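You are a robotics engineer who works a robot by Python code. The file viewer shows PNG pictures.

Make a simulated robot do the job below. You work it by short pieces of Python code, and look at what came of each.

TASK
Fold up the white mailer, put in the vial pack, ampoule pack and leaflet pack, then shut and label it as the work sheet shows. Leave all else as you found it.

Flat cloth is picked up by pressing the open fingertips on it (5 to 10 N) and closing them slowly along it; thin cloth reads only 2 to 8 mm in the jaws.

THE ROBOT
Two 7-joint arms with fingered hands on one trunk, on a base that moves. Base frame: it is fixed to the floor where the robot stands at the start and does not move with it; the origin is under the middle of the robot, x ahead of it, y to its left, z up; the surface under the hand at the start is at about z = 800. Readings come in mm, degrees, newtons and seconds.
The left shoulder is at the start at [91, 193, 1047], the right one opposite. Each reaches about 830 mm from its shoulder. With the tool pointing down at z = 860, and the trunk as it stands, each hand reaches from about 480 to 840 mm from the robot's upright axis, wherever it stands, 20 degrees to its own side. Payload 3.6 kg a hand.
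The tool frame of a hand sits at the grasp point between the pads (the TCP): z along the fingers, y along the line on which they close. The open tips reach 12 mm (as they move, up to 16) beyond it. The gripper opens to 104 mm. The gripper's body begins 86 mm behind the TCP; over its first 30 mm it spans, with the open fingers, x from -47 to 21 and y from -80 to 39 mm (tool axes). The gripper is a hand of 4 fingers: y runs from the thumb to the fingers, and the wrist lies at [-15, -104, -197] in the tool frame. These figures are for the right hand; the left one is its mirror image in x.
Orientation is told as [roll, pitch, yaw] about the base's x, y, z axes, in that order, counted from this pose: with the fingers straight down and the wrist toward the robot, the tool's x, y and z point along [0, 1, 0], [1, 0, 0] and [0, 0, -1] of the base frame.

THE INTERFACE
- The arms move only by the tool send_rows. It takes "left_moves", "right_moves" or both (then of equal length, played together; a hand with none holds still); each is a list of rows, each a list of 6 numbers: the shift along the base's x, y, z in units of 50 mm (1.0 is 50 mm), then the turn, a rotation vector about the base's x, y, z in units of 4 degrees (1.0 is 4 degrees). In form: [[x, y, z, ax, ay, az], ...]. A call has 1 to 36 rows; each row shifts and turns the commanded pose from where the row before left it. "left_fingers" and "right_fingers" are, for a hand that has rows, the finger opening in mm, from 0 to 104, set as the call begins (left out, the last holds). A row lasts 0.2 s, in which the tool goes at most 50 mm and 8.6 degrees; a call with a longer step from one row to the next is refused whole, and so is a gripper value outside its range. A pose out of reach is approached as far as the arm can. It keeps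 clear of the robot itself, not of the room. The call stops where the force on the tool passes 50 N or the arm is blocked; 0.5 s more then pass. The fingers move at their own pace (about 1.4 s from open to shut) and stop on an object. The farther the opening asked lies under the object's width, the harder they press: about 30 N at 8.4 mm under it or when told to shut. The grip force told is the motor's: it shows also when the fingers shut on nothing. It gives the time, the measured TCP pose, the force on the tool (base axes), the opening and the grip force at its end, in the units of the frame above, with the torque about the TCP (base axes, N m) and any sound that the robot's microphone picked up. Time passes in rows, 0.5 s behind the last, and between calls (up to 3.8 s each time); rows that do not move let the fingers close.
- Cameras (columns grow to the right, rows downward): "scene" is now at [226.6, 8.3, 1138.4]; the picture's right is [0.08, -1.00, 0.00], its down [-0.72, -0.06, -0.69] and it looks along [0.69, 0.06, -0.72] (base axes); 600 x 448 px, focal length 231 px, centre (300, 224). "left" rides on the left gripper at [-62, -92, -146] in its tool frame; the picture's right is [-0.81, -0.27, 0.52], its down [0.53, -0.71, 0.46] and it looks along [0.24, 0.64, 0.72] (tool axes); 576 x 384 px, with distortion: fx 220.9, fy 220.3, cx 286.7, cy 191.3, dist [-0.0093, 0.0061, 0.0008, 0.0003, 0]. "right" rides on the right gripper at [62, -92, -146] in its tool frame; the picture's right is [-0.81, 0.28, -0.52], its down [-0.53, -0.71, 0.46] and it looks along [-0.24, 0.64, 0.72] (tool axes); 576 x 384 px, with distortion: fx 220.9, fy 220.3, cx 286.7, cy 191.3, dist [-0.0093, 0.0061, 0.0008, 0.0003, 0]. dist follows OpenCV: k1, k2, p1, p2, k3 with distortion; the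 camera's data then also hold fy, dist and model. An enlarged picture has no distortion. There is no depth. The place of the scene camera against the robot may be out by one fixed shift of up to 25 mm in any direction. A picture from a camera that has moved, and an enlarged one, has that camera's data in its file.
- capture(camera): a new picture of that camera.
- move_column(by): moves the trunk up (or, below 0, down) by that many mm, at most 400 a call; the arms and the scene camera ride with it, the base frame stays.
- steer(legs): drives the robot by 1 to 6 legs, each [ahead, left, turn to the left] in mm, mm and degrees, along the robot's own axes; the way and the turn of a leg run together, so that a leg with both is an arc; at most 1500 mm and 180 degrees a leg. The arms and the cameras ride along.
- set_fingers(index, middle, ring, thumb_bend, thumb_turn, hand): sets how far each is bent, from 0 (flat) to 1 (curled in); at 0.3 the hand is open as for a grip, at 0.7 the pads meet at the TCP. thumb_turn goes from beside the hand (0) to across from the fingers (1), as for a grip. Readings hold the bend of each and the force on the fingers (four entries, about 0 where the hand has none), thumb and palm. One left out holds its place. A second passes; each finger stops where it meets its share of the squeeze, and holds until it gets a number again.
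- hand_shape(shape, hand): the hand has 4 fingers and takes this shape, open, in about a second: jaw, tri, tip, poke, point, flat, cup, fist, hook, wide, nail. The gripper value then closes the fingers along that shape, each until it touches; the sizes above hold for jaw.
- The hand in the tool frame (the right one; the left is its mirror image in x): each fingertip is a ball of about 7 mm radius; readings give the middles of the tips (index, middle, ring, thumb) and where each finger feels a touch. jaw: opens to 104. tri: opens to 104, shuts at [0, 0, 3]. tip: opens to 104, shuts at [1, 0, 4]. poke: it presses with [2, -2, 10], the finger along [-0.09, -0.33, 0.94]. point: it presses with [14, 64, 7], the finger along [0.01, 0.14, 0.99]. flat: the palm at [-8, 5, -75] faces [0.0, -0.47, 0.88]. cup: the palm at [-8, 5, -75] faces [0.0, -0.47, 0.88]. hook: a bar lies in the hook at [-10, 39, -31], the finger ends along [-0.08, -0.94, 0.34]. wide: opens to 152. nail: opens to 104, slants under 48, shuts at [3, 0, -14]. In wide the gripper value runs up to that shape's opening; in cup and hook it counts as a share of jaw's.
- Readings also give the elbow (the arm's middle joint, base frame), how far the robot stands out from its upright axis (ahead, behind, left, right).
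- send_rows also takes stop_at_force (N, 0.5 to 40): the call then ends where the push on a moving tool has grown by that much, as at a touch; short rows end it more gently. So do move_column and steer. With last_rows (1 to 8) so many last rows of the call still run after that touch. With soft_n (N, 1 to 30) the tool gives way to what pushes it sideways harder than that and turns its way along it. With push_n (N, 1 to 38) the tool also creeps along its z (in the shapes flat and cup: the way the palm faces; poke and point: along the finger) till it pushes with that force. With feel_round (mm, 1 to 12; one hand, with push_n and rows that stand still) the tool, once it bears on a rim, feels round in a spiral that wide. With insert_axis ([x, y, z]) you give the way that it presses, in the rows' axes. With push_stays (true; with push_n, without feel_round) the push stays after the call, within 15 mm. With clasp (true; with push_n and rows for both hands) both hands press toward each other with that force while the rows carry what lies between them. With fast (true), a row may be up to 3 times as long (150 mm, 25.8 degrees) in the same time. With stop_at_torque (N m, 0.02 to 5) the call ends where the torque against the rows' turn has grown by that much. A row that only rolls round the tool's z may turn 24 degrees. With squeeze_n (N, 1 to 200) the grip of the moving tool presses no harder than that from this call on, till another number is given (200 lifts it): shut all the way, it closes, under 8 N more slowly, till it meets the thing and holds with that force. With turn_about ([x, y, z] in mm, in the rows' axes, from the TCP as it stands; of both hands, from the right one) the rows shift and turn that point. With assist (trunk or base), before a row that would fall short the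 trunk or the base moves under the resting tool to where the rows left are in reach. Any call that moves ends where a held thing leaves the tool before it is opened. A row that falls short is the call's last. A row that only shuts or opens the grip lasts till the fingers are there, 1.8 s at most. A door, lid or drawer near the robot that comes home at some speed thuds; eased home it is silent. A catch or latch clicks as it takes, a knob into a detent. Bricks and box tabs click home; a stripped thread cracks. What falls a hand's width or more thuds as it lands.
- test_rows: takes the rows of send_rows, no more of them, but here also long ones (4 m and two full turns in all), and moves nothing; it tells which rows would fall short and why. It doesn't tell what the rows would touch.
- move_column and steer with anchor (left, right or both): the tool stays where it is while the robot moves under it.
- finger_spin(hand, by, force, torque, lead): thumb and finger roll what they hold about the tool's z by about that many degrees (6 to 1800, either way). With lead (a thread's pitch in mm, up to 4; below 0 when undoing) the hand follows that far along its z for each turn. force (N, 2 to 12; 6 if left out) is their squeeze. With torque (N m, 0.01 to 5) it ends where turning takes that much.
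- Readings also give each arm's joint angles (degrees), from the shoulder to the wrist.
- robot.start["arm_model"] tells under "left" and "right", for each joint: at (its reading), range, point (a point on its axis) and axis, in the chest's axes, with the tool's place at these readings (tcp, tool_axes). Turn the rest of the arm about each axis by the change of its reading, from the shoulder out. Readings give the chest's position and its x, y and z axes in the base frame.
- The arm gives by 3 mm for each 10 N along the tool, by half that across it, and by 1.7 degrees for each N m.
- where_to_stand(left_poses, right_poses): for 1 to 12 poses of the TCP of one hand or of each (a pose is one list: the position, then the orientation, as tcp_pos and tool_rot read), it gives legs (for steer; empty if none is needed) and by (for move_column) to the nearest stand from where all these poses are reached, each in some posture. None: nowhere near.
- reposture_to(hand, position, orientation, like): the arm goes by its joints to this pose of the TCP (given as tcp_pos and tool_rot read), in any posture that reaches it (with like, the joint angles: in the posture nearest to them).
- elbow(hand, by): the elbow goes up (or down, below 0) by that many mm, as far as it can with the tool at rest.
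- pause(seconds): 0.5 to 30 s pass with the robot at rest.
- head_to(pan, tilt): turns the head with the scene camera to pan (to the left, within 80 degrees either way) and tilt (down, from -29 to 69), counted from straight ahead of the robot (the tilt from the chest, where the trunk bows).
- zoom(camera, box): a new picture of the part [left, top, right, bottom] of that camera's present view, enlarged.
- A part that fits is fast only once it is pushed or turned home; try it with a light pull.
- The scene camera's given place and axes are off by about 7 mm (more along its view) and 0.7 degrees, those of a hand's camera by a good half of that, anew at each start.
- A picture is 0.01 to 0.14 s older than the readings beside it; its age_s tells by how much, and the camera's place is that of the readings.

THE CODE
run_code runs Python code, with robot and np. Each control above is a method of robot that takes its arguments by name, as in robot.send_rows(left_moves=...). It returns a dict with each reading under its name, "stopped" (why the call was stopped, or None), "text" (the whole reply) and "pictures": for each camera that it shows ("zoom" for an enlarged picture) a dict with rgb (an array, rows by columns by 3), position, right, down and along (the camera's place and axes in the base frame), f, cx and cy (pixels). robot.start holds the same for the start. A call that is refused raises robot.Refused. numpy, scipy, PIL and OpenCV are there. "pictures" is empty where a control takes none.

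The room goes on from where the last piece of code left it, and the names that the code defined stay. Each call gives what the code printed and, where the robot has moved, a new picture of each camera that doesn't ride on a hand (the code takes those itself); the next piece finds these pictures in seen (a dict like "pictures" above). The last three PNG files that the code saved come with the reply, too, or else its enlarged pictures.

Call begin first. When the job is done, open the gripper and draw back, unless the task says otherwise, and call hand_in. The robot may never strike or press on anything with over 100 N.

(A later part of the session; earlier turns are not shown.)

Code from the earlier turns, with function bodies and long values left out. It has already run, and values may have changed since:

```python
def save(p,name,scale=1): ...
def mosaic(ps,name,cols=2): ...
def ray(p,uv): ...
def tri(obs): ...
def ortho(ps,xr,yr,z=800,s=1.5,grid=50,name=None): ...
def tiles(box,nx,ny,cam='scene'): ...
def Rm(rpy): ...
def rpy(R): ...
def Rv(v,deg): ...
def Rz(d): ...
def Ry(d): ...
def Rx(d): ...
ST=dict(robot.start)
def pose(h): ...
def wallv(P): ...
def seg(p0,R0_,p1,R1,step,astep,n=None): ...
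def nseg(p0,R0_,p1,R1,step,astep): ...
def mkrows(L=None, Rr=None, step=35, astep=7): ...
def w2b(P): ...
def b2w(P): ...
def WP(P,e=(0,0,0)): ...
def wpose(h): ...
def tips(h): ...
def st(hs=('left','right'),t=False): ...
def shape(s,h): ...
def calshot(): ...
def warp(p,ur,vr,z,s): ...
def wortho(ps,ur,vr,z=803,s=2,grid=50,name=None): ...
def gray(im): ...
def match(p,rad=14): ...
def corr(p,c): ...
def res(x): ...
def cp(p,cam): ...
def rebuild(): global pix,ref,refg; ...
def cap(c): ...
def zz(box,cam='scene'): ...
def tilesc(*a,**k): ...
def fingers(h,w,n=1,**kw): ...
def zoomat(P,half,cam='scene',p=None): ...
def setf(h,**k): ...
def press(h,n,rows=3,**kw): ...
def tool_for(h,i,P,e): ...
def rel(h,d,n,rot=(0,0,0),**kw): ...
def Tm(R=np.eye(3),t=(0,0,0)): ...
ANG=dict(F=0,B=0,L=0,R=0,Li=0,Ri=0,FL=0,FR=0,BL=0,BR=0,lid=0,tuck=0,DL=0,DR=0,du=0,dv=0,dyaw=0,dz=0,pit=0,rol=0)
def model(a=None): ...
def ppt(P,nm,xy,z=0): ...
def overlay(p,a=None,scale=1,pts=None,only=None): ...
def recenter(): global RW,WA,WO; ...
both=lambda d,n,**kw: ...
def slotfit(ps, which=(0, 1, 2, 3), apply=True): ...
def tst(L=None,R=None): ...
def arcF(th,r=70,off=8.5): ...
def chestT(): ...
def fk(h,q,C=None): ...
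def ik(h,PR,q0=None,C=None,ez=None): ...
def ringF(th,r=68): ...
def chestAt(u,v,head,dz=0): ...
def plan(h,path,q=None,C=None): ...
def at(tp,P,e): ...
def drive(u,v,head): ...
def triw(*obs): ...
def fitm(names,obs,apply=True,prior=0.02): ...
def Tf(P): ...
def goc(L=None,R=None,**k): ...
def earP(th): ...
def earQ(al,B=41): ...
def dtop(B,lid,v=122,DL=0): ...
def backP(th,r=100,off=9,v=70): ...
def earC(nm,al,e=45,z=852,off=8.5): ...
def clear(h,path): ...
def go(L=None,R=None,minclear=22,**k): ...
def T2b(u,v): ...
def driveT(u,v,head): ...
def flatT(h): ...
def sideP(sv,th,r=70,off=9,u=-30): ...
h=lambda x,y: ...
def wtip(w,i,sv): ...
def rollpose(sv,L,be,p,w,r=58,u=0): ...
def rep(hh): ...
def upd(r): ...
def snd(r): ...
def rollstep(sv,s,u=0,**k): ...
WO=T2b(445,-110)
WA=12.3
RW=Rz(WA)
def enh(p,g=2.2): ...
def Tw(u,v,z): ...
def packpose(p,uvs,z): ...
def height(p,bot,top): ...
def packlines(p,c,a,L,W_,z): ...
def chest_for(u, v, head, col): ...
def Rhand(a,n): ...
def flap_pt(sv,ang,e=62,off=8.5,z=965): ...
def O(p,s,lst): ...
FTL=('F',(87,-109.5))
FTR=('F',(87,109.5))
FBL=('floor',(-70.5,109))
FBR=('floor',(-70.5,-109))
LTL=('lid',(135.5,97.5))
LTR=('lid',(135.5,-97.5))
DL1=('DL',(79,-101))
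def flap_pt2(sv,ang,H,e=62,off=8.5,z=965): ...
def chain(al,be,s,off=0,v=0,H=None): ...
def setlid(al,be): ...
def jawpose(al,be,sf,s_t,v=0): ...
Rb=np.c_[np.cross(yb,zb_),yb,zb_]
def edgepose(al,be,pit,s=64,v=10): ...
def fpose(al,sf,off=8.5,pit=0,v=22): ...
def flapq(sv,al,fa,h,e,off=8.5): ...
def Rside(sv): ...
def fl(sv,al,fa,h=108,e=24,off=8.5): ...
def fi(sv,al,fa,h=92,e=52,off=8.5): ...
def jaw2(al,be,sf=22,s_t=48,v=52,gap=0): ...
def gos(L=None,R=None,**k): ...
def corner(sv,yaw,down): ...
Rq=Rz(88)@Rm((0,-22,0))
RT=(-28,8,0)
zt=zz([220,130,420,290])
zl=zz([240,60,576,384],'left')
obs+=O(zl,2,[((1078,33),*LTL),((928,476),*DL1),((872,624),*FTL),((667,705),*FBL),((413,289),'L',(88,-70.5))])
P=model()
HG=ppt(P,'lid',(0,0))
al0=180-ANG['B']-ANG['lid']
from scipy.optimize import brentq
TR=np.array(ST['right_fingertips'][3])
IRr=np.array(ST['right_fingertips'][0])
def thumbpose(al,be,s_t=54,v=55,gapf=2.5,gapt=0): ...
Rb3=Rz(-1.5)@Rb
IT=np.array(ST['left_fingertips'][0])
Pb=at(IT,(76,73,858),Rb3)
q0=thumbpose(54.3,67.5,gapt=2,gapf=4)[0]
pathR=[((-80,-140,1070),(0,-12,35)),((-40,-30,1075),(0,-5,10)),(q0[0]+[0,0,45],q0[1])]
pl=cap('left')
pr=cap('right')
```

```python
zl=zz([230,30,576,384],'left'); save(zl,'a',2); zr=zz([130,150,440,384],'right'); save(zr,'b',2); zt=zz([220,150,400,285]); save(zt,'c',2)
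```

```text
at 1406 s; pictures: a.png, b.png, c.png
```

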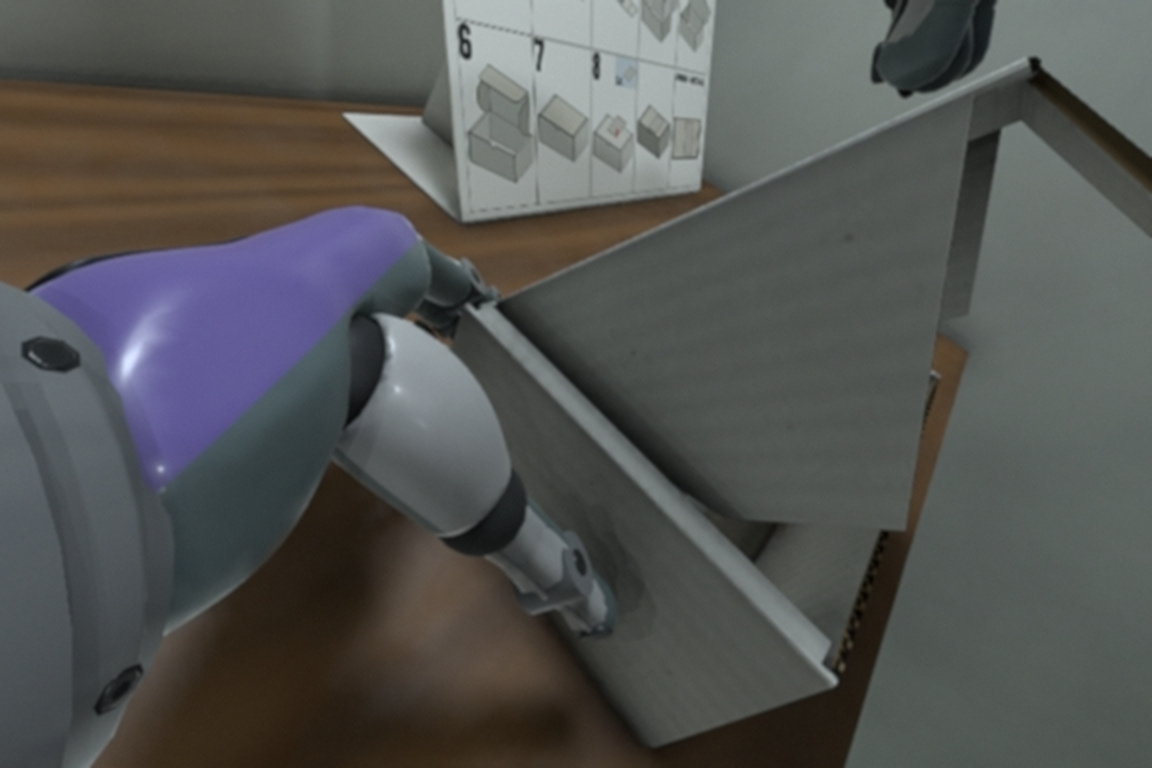

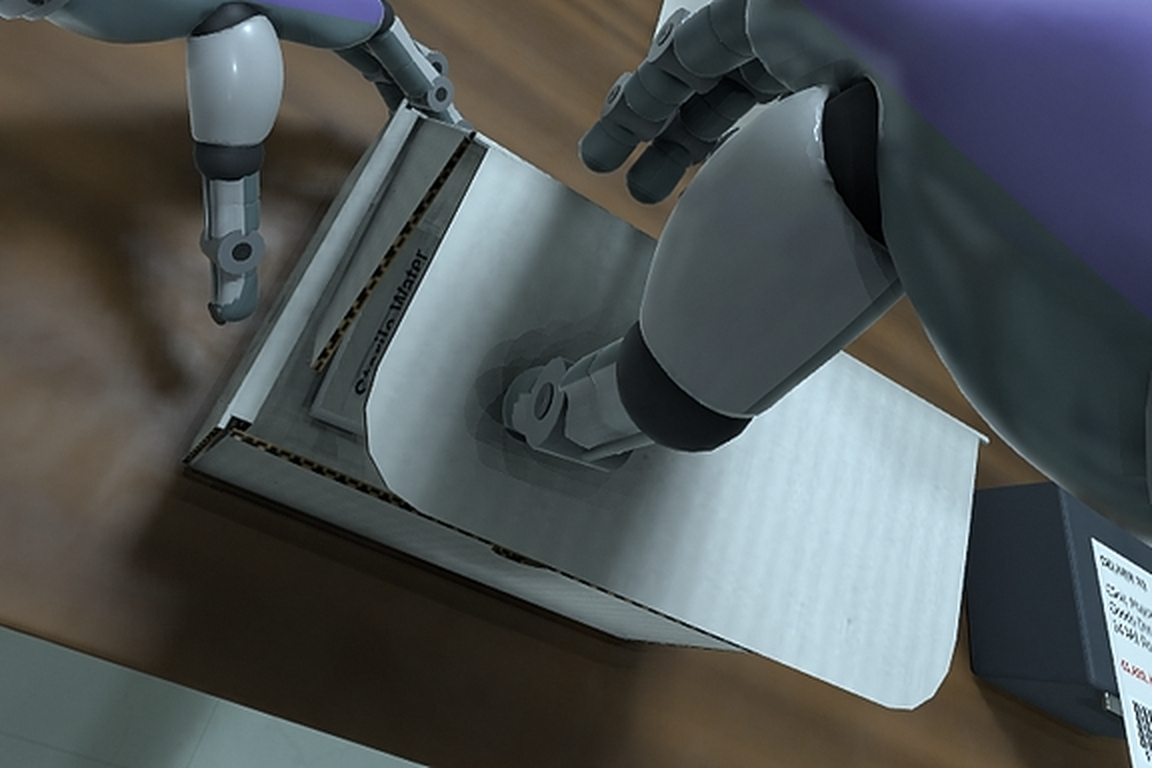

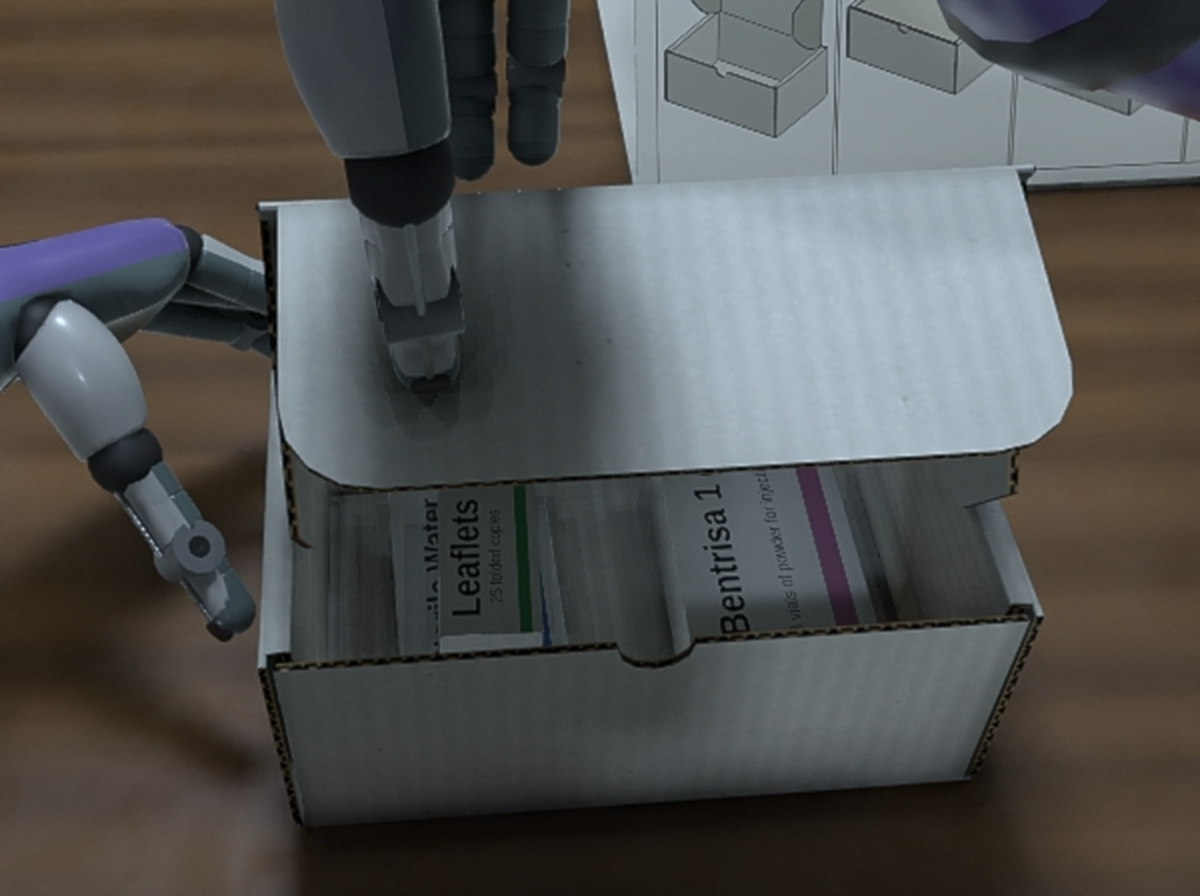

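```python
obs=O(zt,2,[((258,669),*FTL),((1044,616),*FTR),((299,827),*FBL),((971,779),*FBR),((257,206),*LTL),((1035,168),*LTR),((1070,362),'tuck',(61,-92.5)),((370,488),'tuck',(81,72)),((992,451),'tuck',(81,-72))])
obs+=O(zl,2,[((1035,62),*LTL),((906,529),*DL1),((838,683),*FTL),((652,747),*FBL),((466,304),'L',(88,-70.5))])
obs+=O(zr,2,[((472,134),*LTL),((990,440),*LTR),((317,368),*DL1),((217,425),*FTL),((184,467),*FBL),((407,99),'L',(88,-70.5)),((420,511),'tuck',(81,72)),((877,706),'tuck',(81,-72))])
fitm(['du','dv','dyaw','lid','tuck'],obs); recenter(); P=model(); HG=ppt(P,'lid',(0,0)); al0=180-ANG['B']-ANG['lid']; print(HG,al0); st(t=True)
path=[thumbpose(al,be,v=58)[0] for al,be in [(54,68),(52.5,76),(51,84),(49.5,90),(48,96)]]
r=go(R=path,step=3.5,astep=2,stop_at_force=9); st(t=True)
a_=setlid(48,96)
pl=cap('left'); pr=cap('right'); mosaic([overlay(pl,a_,only=['lid','tuck','DL','F','L']),overlay(pr,a_,only=['lid','tuck','F','L'])],'b')
zl=zz([300,60,576,384],'left'); save(zl,'a',2)
```

```text
{'du': -4.9, 'dv': -0.5, 'dyaw': 2.7, 'lid': 33.4, 'tuck': 73.3} res mm [1.4 1.9 1.  1.1 2.2 2.7 2.9 1.4 1.4 1.1 0.7 4.2 2.3 2.2 2.3 3.6 1.5 1.9 1.2 1.  1.1 3.3]
frame [492.9 -66.8   0. ] 13.68
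[ 67.2   0.  890. ] 55.11884533929183
left [ 33.4 101.2 856. ] [-51.9   0.  -26. ] F [-0.1 -1.  -0.6] w 100.8 jaw ff [0.0, 0.0, 0.0, 0.0, 0.0, 0.1] elb [-242.4  428.6  949.8] wall 253
  tips [[84.5, 71.2, 859.0], [88.2, 77.8, 845.2], [94.7, 90.8, 834.4], [-20.7, 125.7, 854.1]] J [66.6, 37.2, -38.4, 86.3, 93.3, -52.9, 12.2]
right [ -22.6   57.5 1001.7] [-0.2 -0.8 -2.5] F [-0.1  0.5  0.1] w 57.8 jaw ff [0.0, 0.0, 0.0, 0.0, 0.0, 0.1] elb [-178.3 -230.9 1134.5] 
  tips [[13.7, 61.9, 998.1], [13.3, 44.7, 997.9], [12.2, 27.7, 1001.5], [-58.9, 58.5, 998.9]] J [117.2, 22.6, -76.9, 114.2, 54.3, -99.0, 81.5]
left [ 33.2 101.3 856.1] [-51.9   0.  -26. ] F [ 0.1 -0.4  0. ] w 100.8 jaw ff [0.1, 0.0, 0.0, 0.0, 0.0, 0.0] elb [-244.3  434.5  944.5] wall 259
  tips [[84.3, 71.3, 859.1], [88.1, 77.8, 845.3], [94.5, 90.8, 834.5], [-20.9, 125.7, 854.2]] J [67.1, 37.5, -38.3, 87.1, 93.1, -53.1, 13.1]
right [-33.1  59.3 969.5] [  0.4 -18.4  -0.5] F [-1.2  0.8  0.9] w 58.8 jaw ff [0.1, 0.0, 0.0, 0.0, 1.5, 0.1] elb [-185.8 -245.4 1105.9] 
  tips [[2.3, 65.0, 977.0], [2.6, 47.8, 976.8], [1.1, 30.7, 979.9], [-67.0, 59.0, 955.8]] J [113.6, 25.6, -86.9, 128.9, 29.9, -98.4, 91.5]
at 1409 s; pictures: scene, b.png, a.png
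```

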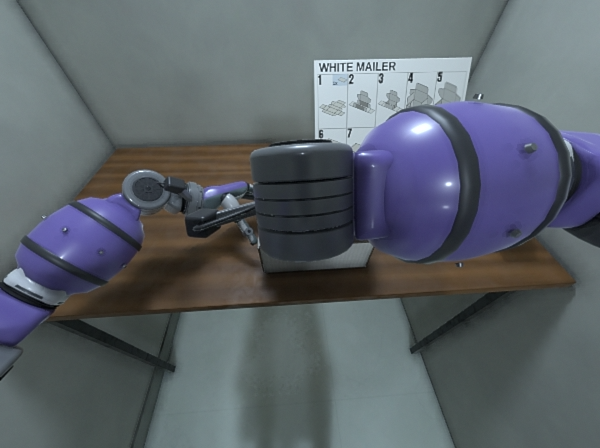

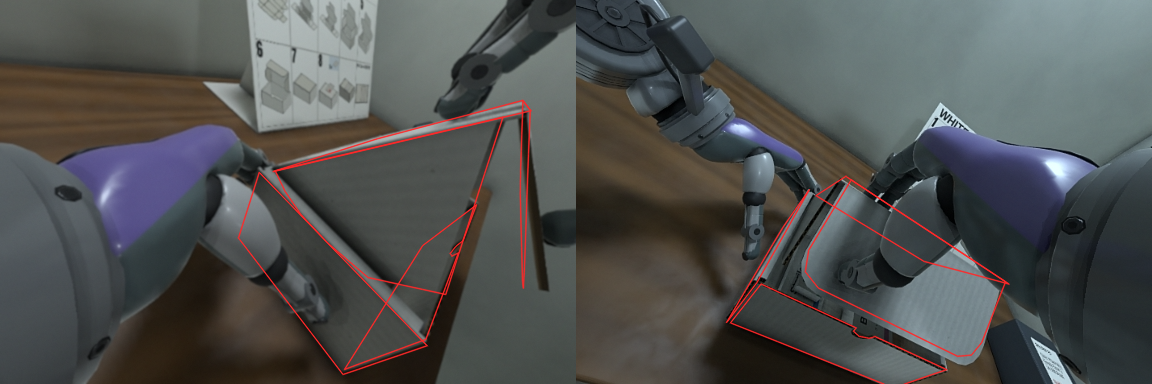

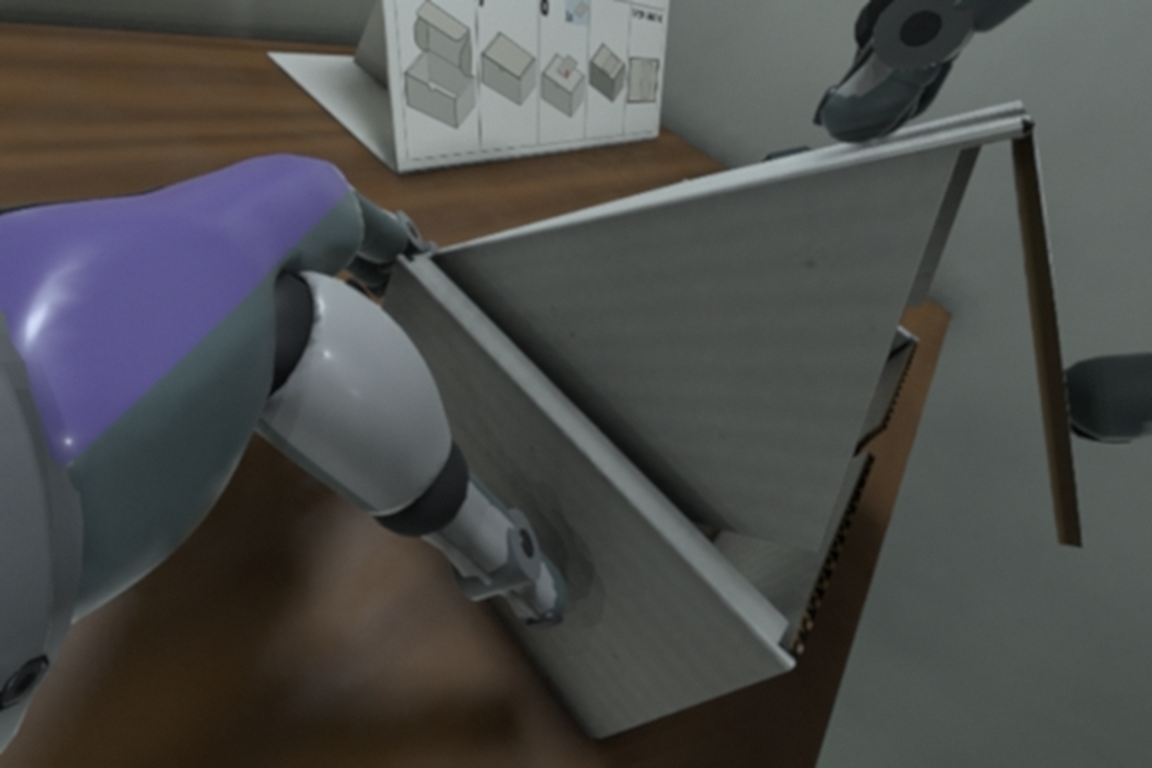

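```python
def side(uv,v,p=None,s=2):
    p=zl if p is None else p; d=ray(p,np.array(uv)/s)@RW; c=b2w(p['position']); return (c+d*(v-c[1])/d[1]).round(1)
print('crease',side((1027,124),97),'tip',side((1072,545),72),'wall corner',side((795,663),110),'wall top',side((800,650),105),'notch',side((869,455),11))
path=[thumbpose(al,be,v=58)[0] for al,be in [(46.5,101),(45,106),(44,110)]]
r=go(R=path,step=3,astep=2,stop_at_force=9); st(t=True)
zl=zz([300,60,576,384],'left'); save(zl,'a',2)
```

```text
crease [-22.6  97.  989.7] tip [-84.3  72.  933.4] wall corner [-67.5 110.  893.6] wall top [-68.1 105.  892.5] notch [-68.6  11.  889.3]
left [ 33.3 101.2 856.2] [-51.9   0.  -26. ] F [ 0.3 -0.9 -0.1] w 100.8 jaw ff [0.5, 0.0, 0.1, 0.0, 0.0, 0.0] elb [-243.5  432.1  946. ] wall 257
  tips [[84.4, 71.3, 859.2], [88.1, 77.8, 845.4], [94.6, 90.8, 834.6], [-20.8, 125.7, 854.3]] J [67.1, 37.5, -38.3, 87.1, 93.1, -53.1, 13.1]
right [-26.4  58.3 953.8] [ -0.2 -20.5   0.1] F [-2.5  0.1  2.1] w 58.9 jaw ff [0.0, 0.0, 0.0, 0.0, 2.4, 0.0] elb [-185.9 -243.9 1093.7] 
  tips [[8.8, 64.4, 962.5], [9.1, 47.2, 962.5], [7.7, 30.1, 965.8], [-59.7, 57.7, 938.9]] J [111.7, 25.7, -89.7, 128.2, 24.4, -97.1, 91.8]
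at 1411 s; pictures: scene, a.png
```

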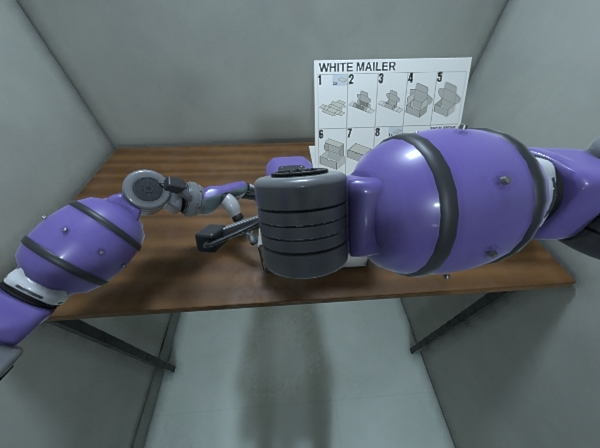

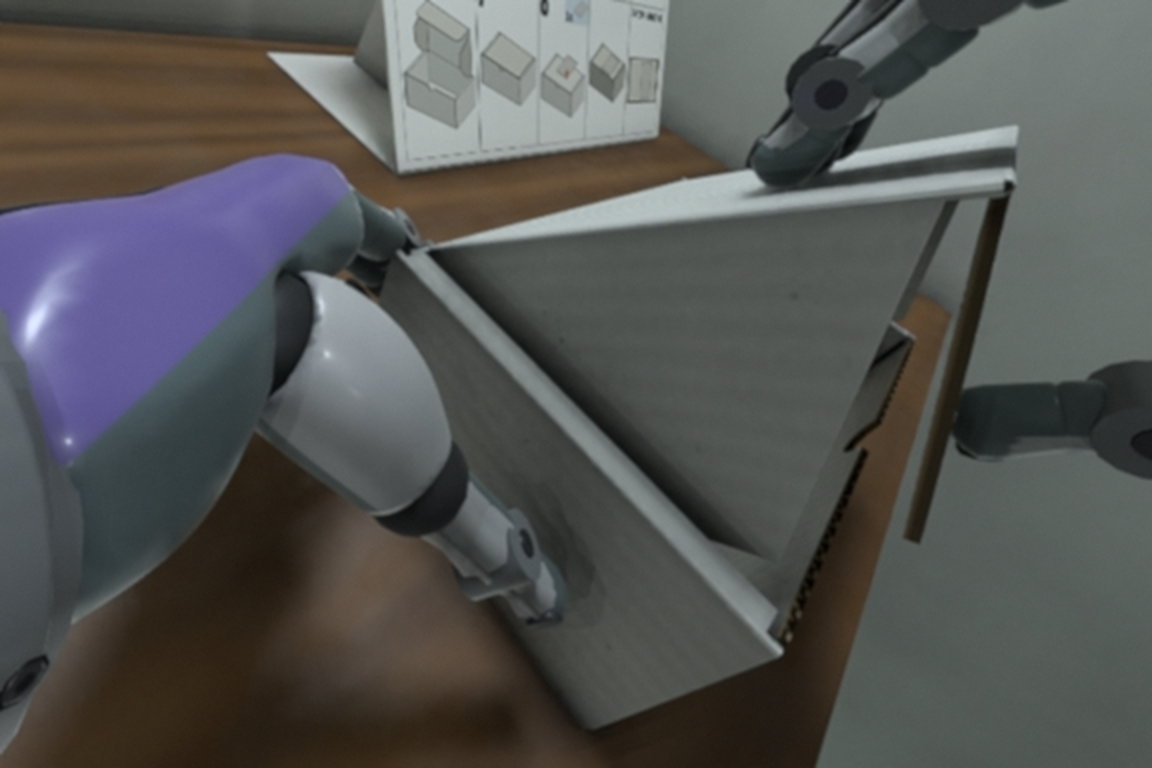

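```python
print('crease',side((1010,187),97),'tip',side((913,540),72),side((913,540),80),'wall corner',side((783,652),110),'wall top',side((788,638),105),'notch',side((863,451),11),'far',side((912,342),-105))
zr=zz([130,150,440,384],'right'); save(zr,'b',2)
```

```text
crease [-27.2  97.  982.5] tip [-71.8  72.  911.8] [-68.6  80.  916.6] wall corner [-64.7 110.  893.7] wall top [-65.  105.  892.8] notch [-66.6  11.  889.3] far [ -68.4 -105.   889.6]
at 1411 s; pictures: b.png
```

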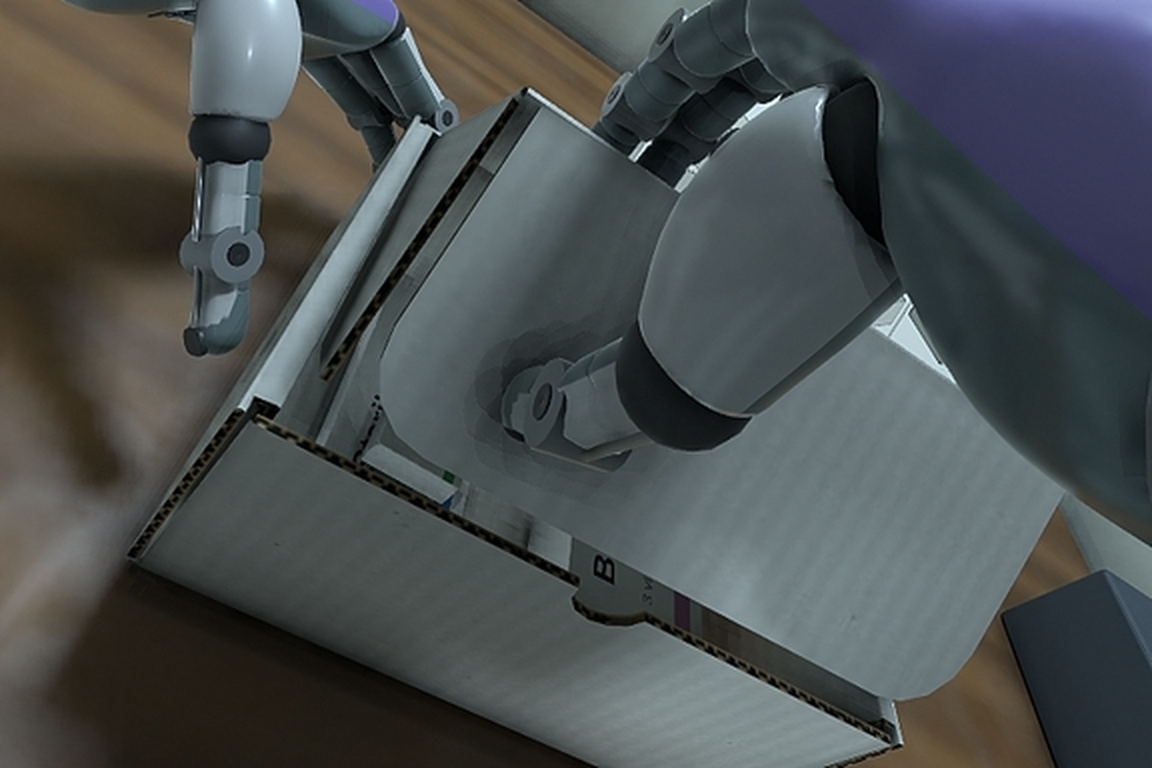

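```python
def tp(al,be,du,dz=0):
    q=thumbpose(al,be,v=58)[0]; return (q[0]+[du,0,dz],q[1])
r=go(R=[tp(42.5,110.5,3),tp(40.5,111,6)],step=2.5,astep=2,stop_at_force=9); st(t=True)
zl=zz([380,200,560,380],'left'); save(zl,'a',2); zl0=zz([300,60,576,384],'left'); save(zl0,'b',2)
```

```text
left [ 35.8  99.6 857. ] [-51.9  -0.1 -25.9] F [ 3.9 -0.1  1. ] w 100.7 jaw ff [4.2, 0.1, 0.0, 0.0, 0.0, 0.0] elb [-243.5  432.1  946. ] wall 257
  tips [[78.6, 71.2, 857.4], [90.7, 76.3, 846.3], [97.1, 89.3, 835.5], [-18.3, 124.0, 855.0]] J [67.0, 37.4, -38.3, 86.9, 93.0, -52.9, 13.0]
right [-23.7  58.8 946.2] [ -0.1 -23.6   0.1] F [-1.9 -1.1  1.2] w 58.9 jaw ff [0.0, 0.0, 0.1, 0.0, 2.9, 0.0] elb [-187.2 -246.  1091. ] 
  tips [[10.9, 64.9, 956.8], [11.3, 47.7, 956.8], [9.7, 30.6, 959.9], [-55.6, 57.3, 929.2]] J [111.2, 25.7, -93.0, 128.8, 19.0, -96.7, 94.0]
at 1413 s; pictures: scene, a.png, b.png
```

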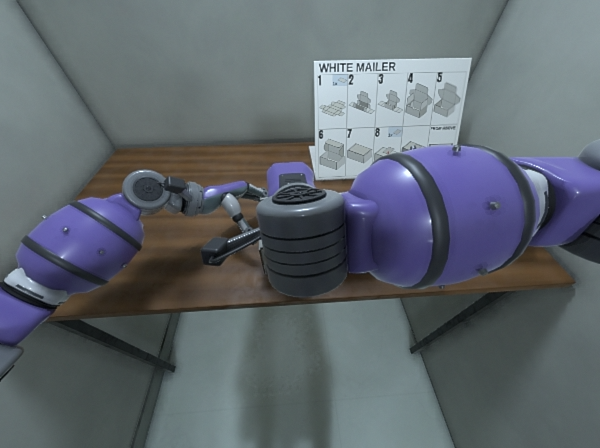

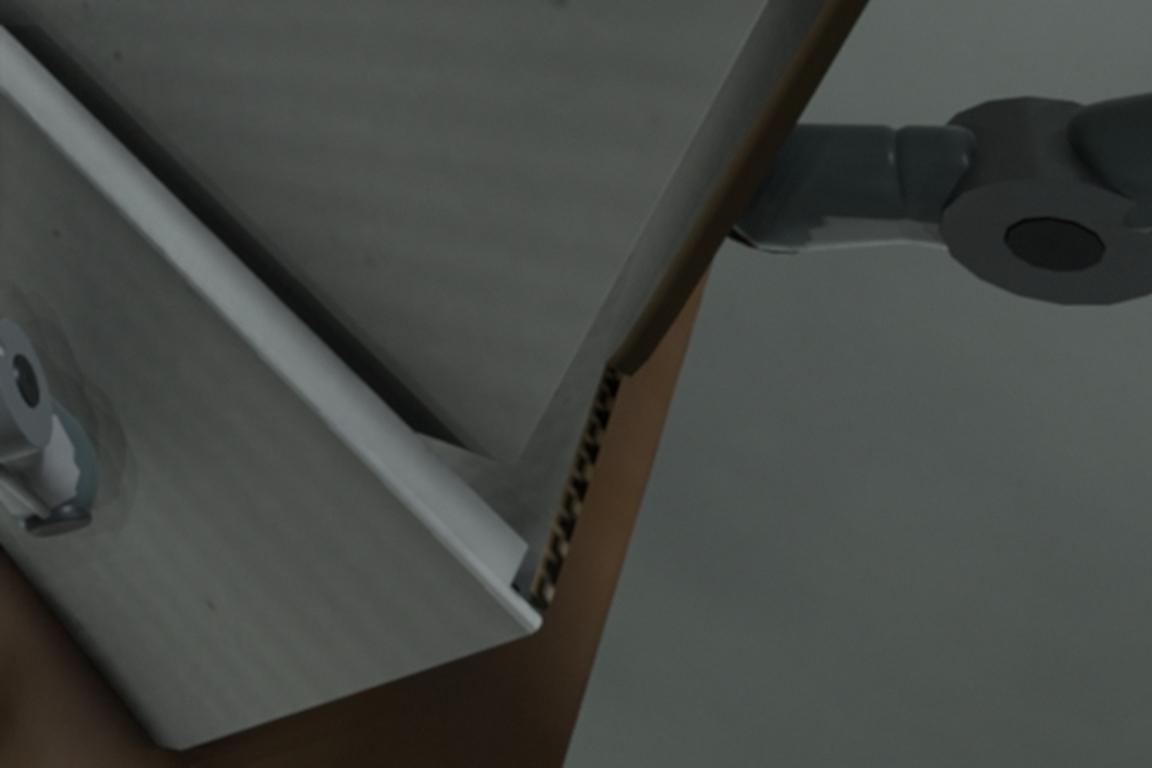

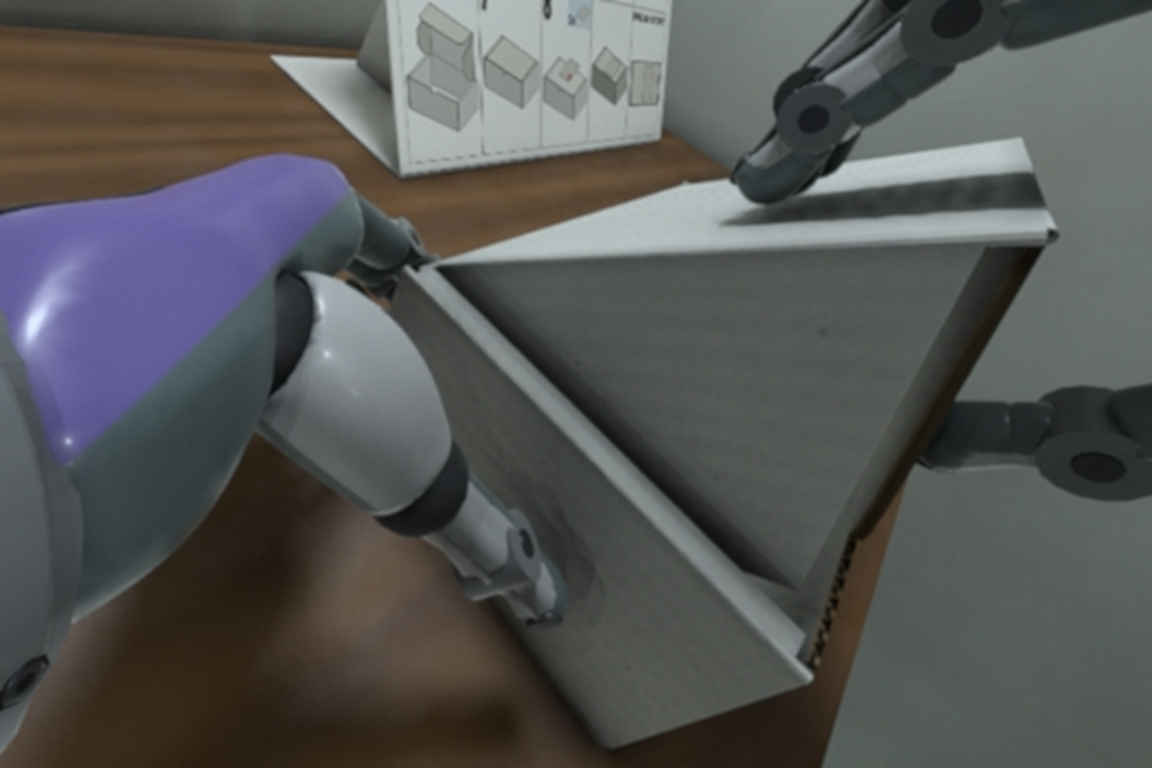

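```python
c_=side((1053,235),97,zl0); t_=side((622,370),80); print('crease',c_,'tip',side((622,370),72),t_,side((622,370),86),'wall corner',side((538,625),110),'wall top',side((541,600),105),side((610,378),50),'hinge',side((440,265),97,zl0))
d=t_-c_; print('tuck dir',np.degrees(np.arctan2(-d[2],-d[0])), 'alpha',np.degrees(np.arcsin((c_[2]-891)/135.5)))
zr=zz([130,150,440,384],'right'); save(zr,'b',2); st(t=True)
```

```text
crease [-34.3  97.  980.9] tip [-64.6  72.  903.8] [-61.8  80.  909.2] [-59.7  86.  913.2] wall corner [-69.3 110.  895.9] wall top [-69.7 105.  894.1] [-72.5  50.  886.5] hinge [ 66.2  97.  893.2]
tuck dir 69.01605644168659 alpha 41.56495020442453
left [ 35.8  99.6 857. ] [-51.9  -0.1 -25.9] F [ 3.9 -0.1  1. ] w 100.7 jaw ff [4.2, 0.1, 0.0, 0.0, 0.0, 0.0] elb [-243.5  432.1  946. ] wall 257
  tips [[78.6, 71.2, 857.4], [90.7, 76.3, 846.3], [97.1, 89.3, 835.5], [-18.3, 124.0, 855.0]] J [67.0, 37.4, -38.3, 86.9, 93.0, -52.9, 13.0]
right [-23.7  58.8 946.2] [ -0.1 -23.6   0.1] F [-1.9 -1.1  1.2] w 58.9 jaw ff [0.0, 0.0, 0.1, 0.0, 2.9, 0.0] elb [-187.2 -246.  1091. ] 
  tips [[10.9, 64.9, 956.8], [11.3, 47.7, 956.8], [9.7, 30.6, 959.9], [-55.6, 57.3, 929.2]] J [111.2, 25.7, -93.0, 128.8, 19.0, -96.7, 94.0]
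at 1413 s; pictures: b.png
```

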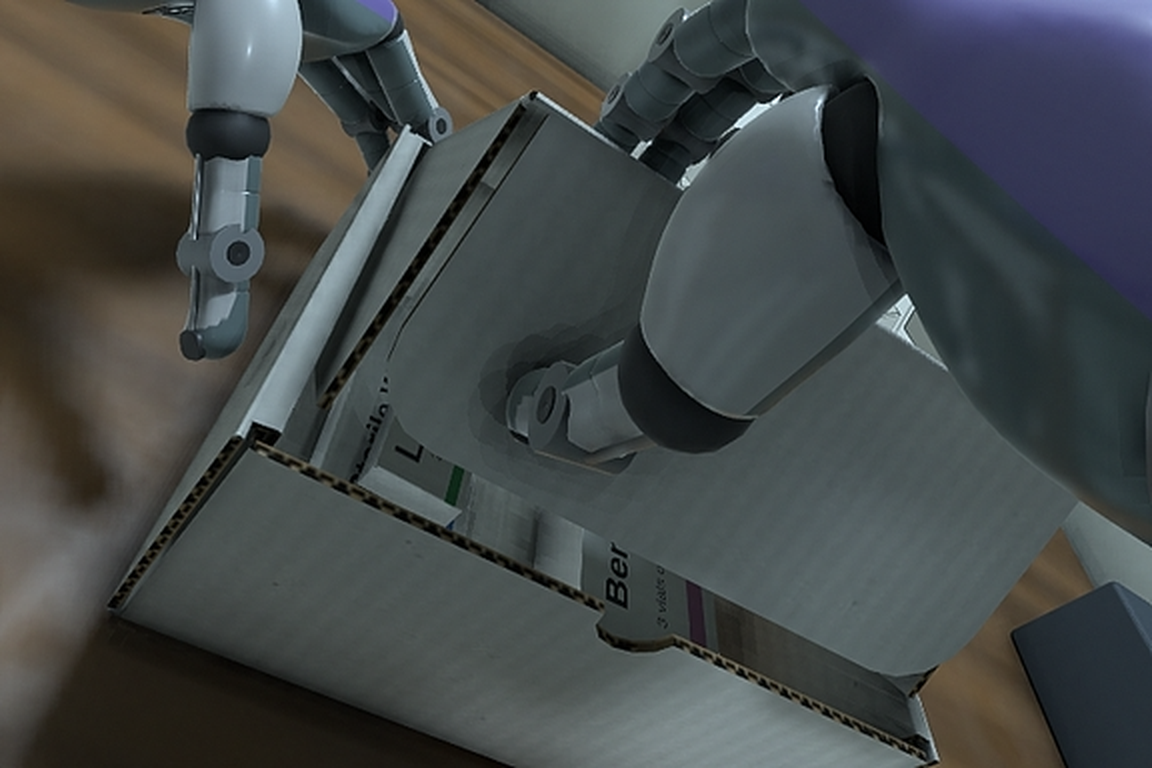

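```python
r=go(R=[tp(38,111,5.5),tp(35,111,5),tp(32,110,4.5),tp(29,109,4)],step=3,astep=2,stop_at_force=6); st(t=True)
zl0=zz([300,60,576,384],'left'); save(zl0,'a',2); zr=zz([130,150,440,384],'right'); save(zr,'b',2)
```

```text
left [ 34.4  99.6 856.7] [-52.1   0.2 -26.1] F [ 2.5  0.1 -0.1] w 100.8 jaw ff [2.6, 0.1, 0.1, 0.1, 0.0, 0.1] elb [-240.4  426.   948.1] wall 251
  tips [[77.3, 69.8, 857.4], [89.2, 76.1, 845.7], [95.6, 89.0, 834.8], [-18.9, 123.5, 857.4]] J [67.1, 37.3, -38.3, 86.6, 93.3, -53.3, 12.8]
right [-36.8  59.  927.2] [  0.3 -36.4   0. ] F [-2.2 -0.2  0.8] w 59.7 jaw ff [0.1, 0.1, 0.1, 0.0, 2.0, 0.0] elb [-190.7 -240.8 1061.4] 
  tips [[-5.4, 65.1, 945.3], [-5.0, 47.9, 945.2], [-7.3, 30.7, 947.8], [-64.3, 58.7, 903.5]] J [106.5, 24.5, -103.7, 131.9, -3.8, -102.1, 100.0]
at 1416 s; pictures: scene, a.png, b.png
```

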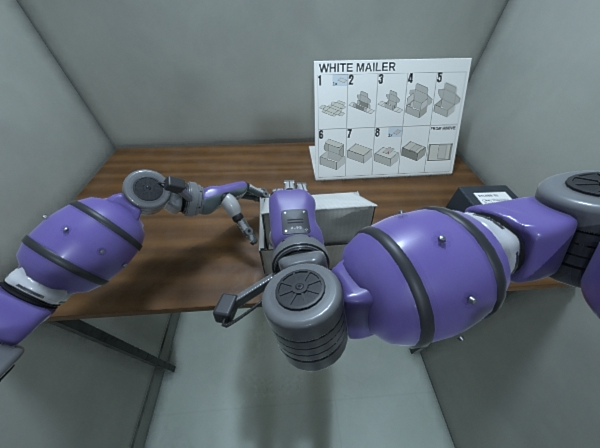

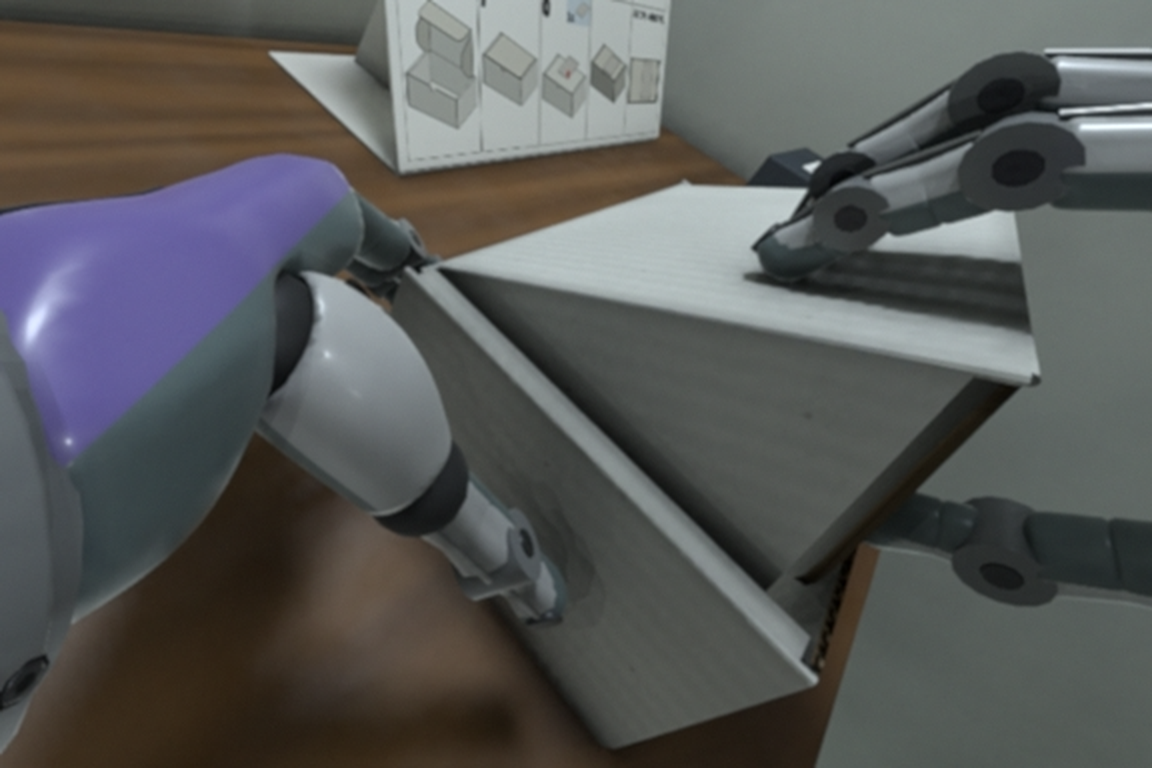

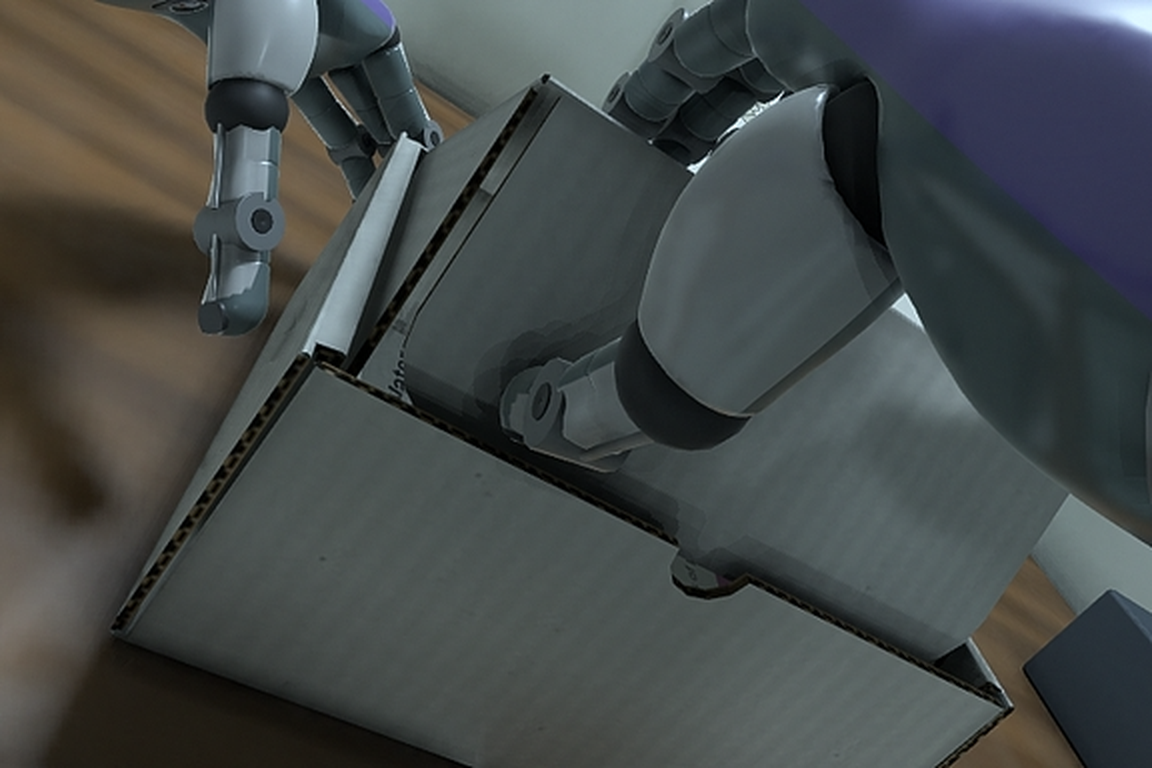

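```python
FI=np.array(ST['right_fingertips'][0]); print(FI)
def fp2(al,pit,sf=42,v=64,off=8.5,du=0): return at(FI,chain(al,90,-sf,off,v)+[du,0,0],(0,pit,0))
print(tips('right')[0],chain(29,90,-42,8.5,64))
path=[fp2(28.5,-34,du=3),fp2(26,-29,du=2),fp2(23,-22,du=1),fp2(20,-15),fp2(16,-12),fp2(12,-10)]
for q in path: print((q[0]+q[1]@TR).round(1))
r=go(R=path,step=3,astep=2,stop_at_force=9); st(t=True)
zl0=zz([280,100,576,384],'left'); save(zl0,'a',2); zr=zz([130,150,440,384],'right'); save(zr,'b',2)
```

```text
[ 6.  36.   4.1]
[ -5.4  65.1 945.3] [-10.5  64.  942.7]
[-68.9  57.4 903.1]
[-75.3  57.4 905.1]
[-82.4  57.4 908.9]
[-88.2  57.4 912.9]
[-91.5  57.4 910.6]
[-94.1  57.4 906.9]
left [ 32.9  99.6 855.1] [-52.1   0.3 -26.3] F [-0.3 -0.1 -0.2] w 101.1 jaw ff [0.1, 0.0, 0.1, 0.0, 0.1, 0.1] elb [-242.5  430.5  947.4] wall 255
  tips [[82.3, 68.7, 857.7], [87.6, 75.9, 844.0], [94.0, 88.8, 833.1], [-20.4, 123.7, 855.9]] J [67.2, 37.3, -38.3, 86.7, 93.3, -53.5, 12.9]
right [-57.5  58.4 916.7] [  0.3 -10.1   0.1] F [0.7 0.6 2.1] w 58.0 jaw ff [0.0, 2.2, 0.0, 0.1, 0.0, 0.1] elb [-192.6 -247.4 1080.1] 
  tips [[-21.4, 64.5, 919.0], [-21.9, 47.1, 919.3], [-20.5, 29.9, 922.2], [-92.7, 58.1, 907.7]] J [108.1, 26.0, -88.5, 128.5, 31.8, -97.2, 91.7]
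at 1419 s; pictures: scene, a.png, b.png
```

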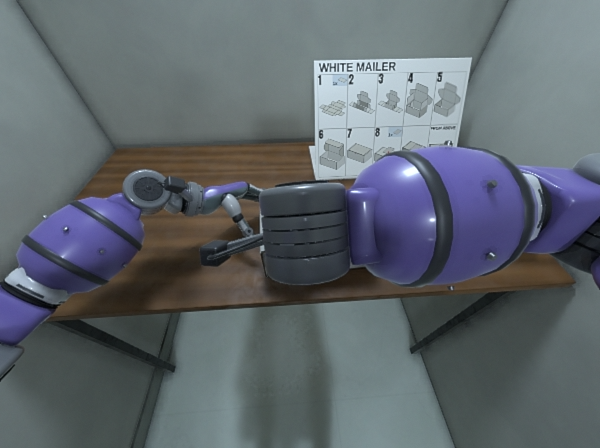

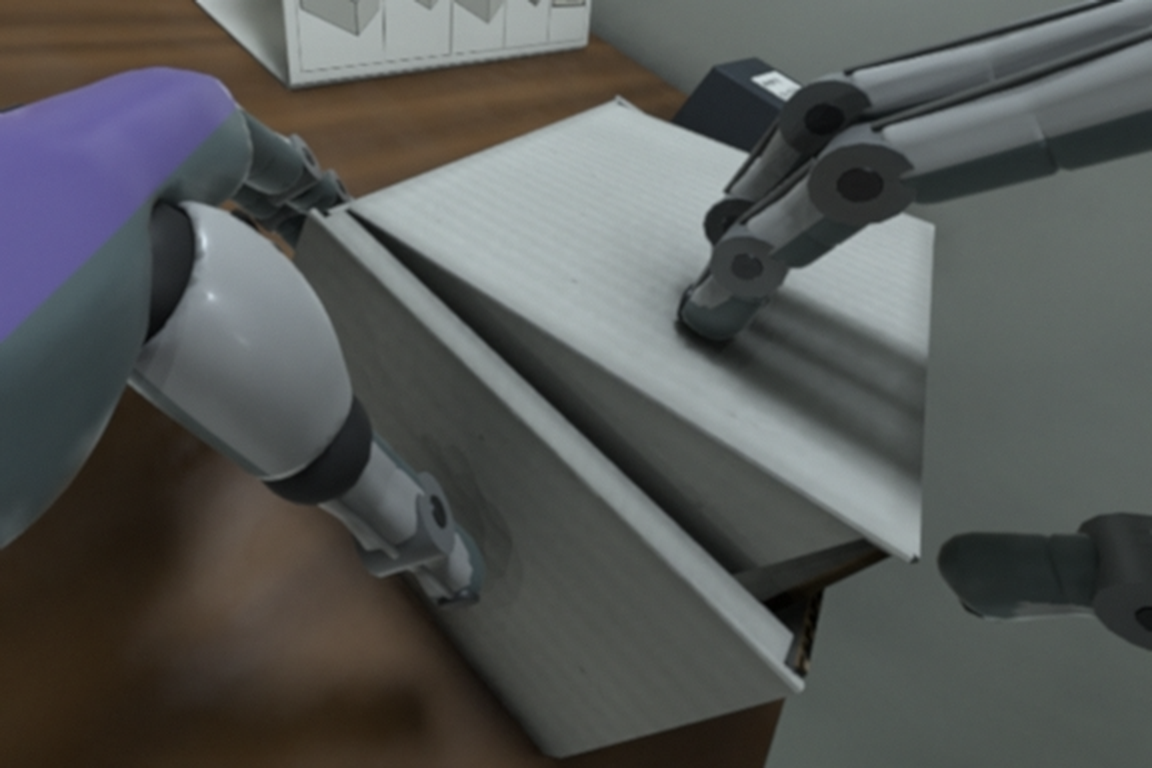

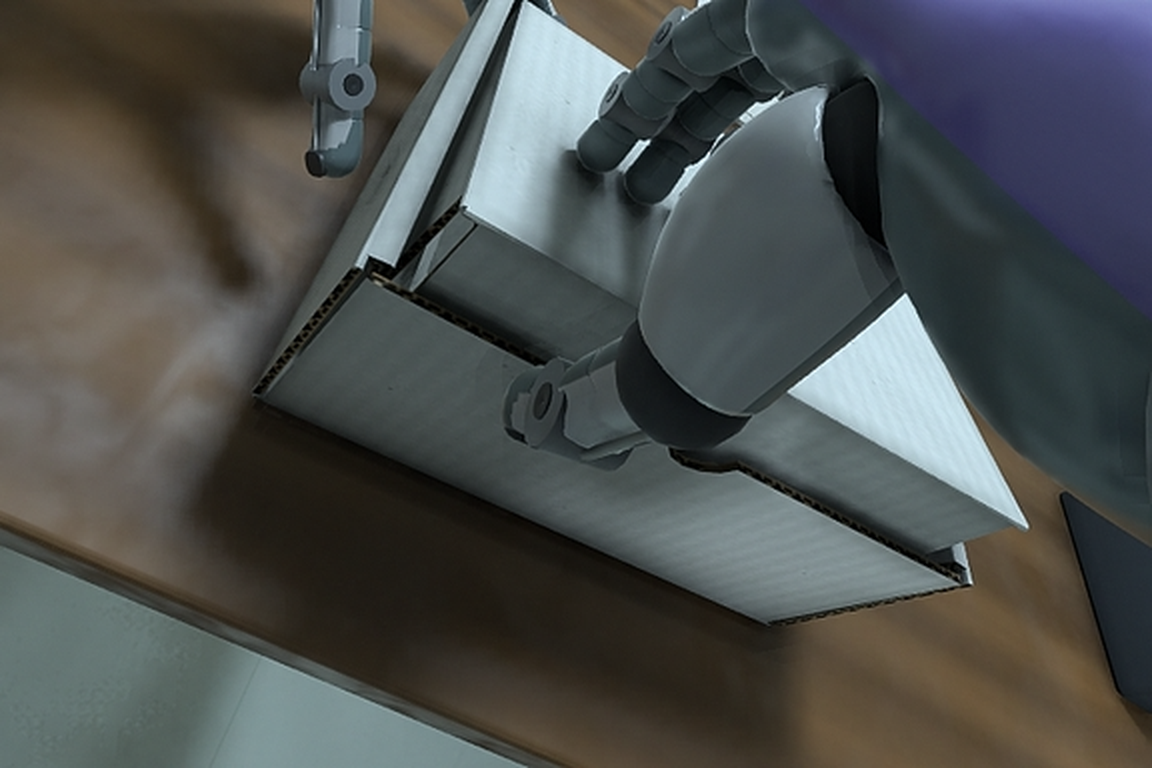

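```python
path=[fp2(8,-8),fp2(4,-6),fp2(0,-5),fp2(-3,-5)]
r=go(R=path,step=2.5,astep=2,stop_at_force=8); st(t=True); print(r['text'][:300]); snd(r)
zl0=zz([280,100,576,384],'left'); save(zl0,'a',2); zr=zz([130,150,440,384],'right'); save(zr,'b',2)
```

```text
left [ 32.5  99.5 855.2] [-52.1   0.3 -26.3] F [ 0.5 -0.8 -0.1] w 101.1 jaw ff [0.0, 0.1, 0.0, 0.0, 0.0, 0.0] elb [-240.9  430.6  946. ] wall 255
  tips [[82.0, 68.6, 857.8], [87.2, 75.7, 844.1], [93.7, 88.7, 833.2], [-20.7, 123.5, 856.0]] J [67.1, 37.3, -38.4, 86.5, 93.4, -53.4, 12.7]
right [-63.5  57.4 894.9] [-0.3 -5.   0.1] F [-0.8 -1.3  5.2] w 58.6 jaw ff [4.2, 0.1, 0.0, 0.0, 0.1, 0.0] elb [-191.5 -245.8 1073.8] 
  tips [[-27.2, 63.4, 893.9], [-27.6, 47.6, 895.5], [-26.1, 28.9, 897.4], [-99.3, 57.0, 889.1]] J [106.7, 26.0, -88.9, 125.9, 35.2, -95.3, 90.7]
clock: 1422.0
left_tcp_pos: [501.0, 37.5, 855.2]
left_tool_rot: [-52.1, 0.3, -12.6]
left_contact_force: [0.7, -0.7, -0.1]
left_torque: [0.0, -0.02, 0.0]
left_gripper_width: 101.1
left_grip_force: 0.1
left_shape: jaw
left_bend: [0.31, 0.3, 0.3, 0.3, 0.97]
left_finger forces: [0.0, 0.1, 0.0, 0.0, 0.0,
at 1422 s; pictures: scene, a.png, b.png
```

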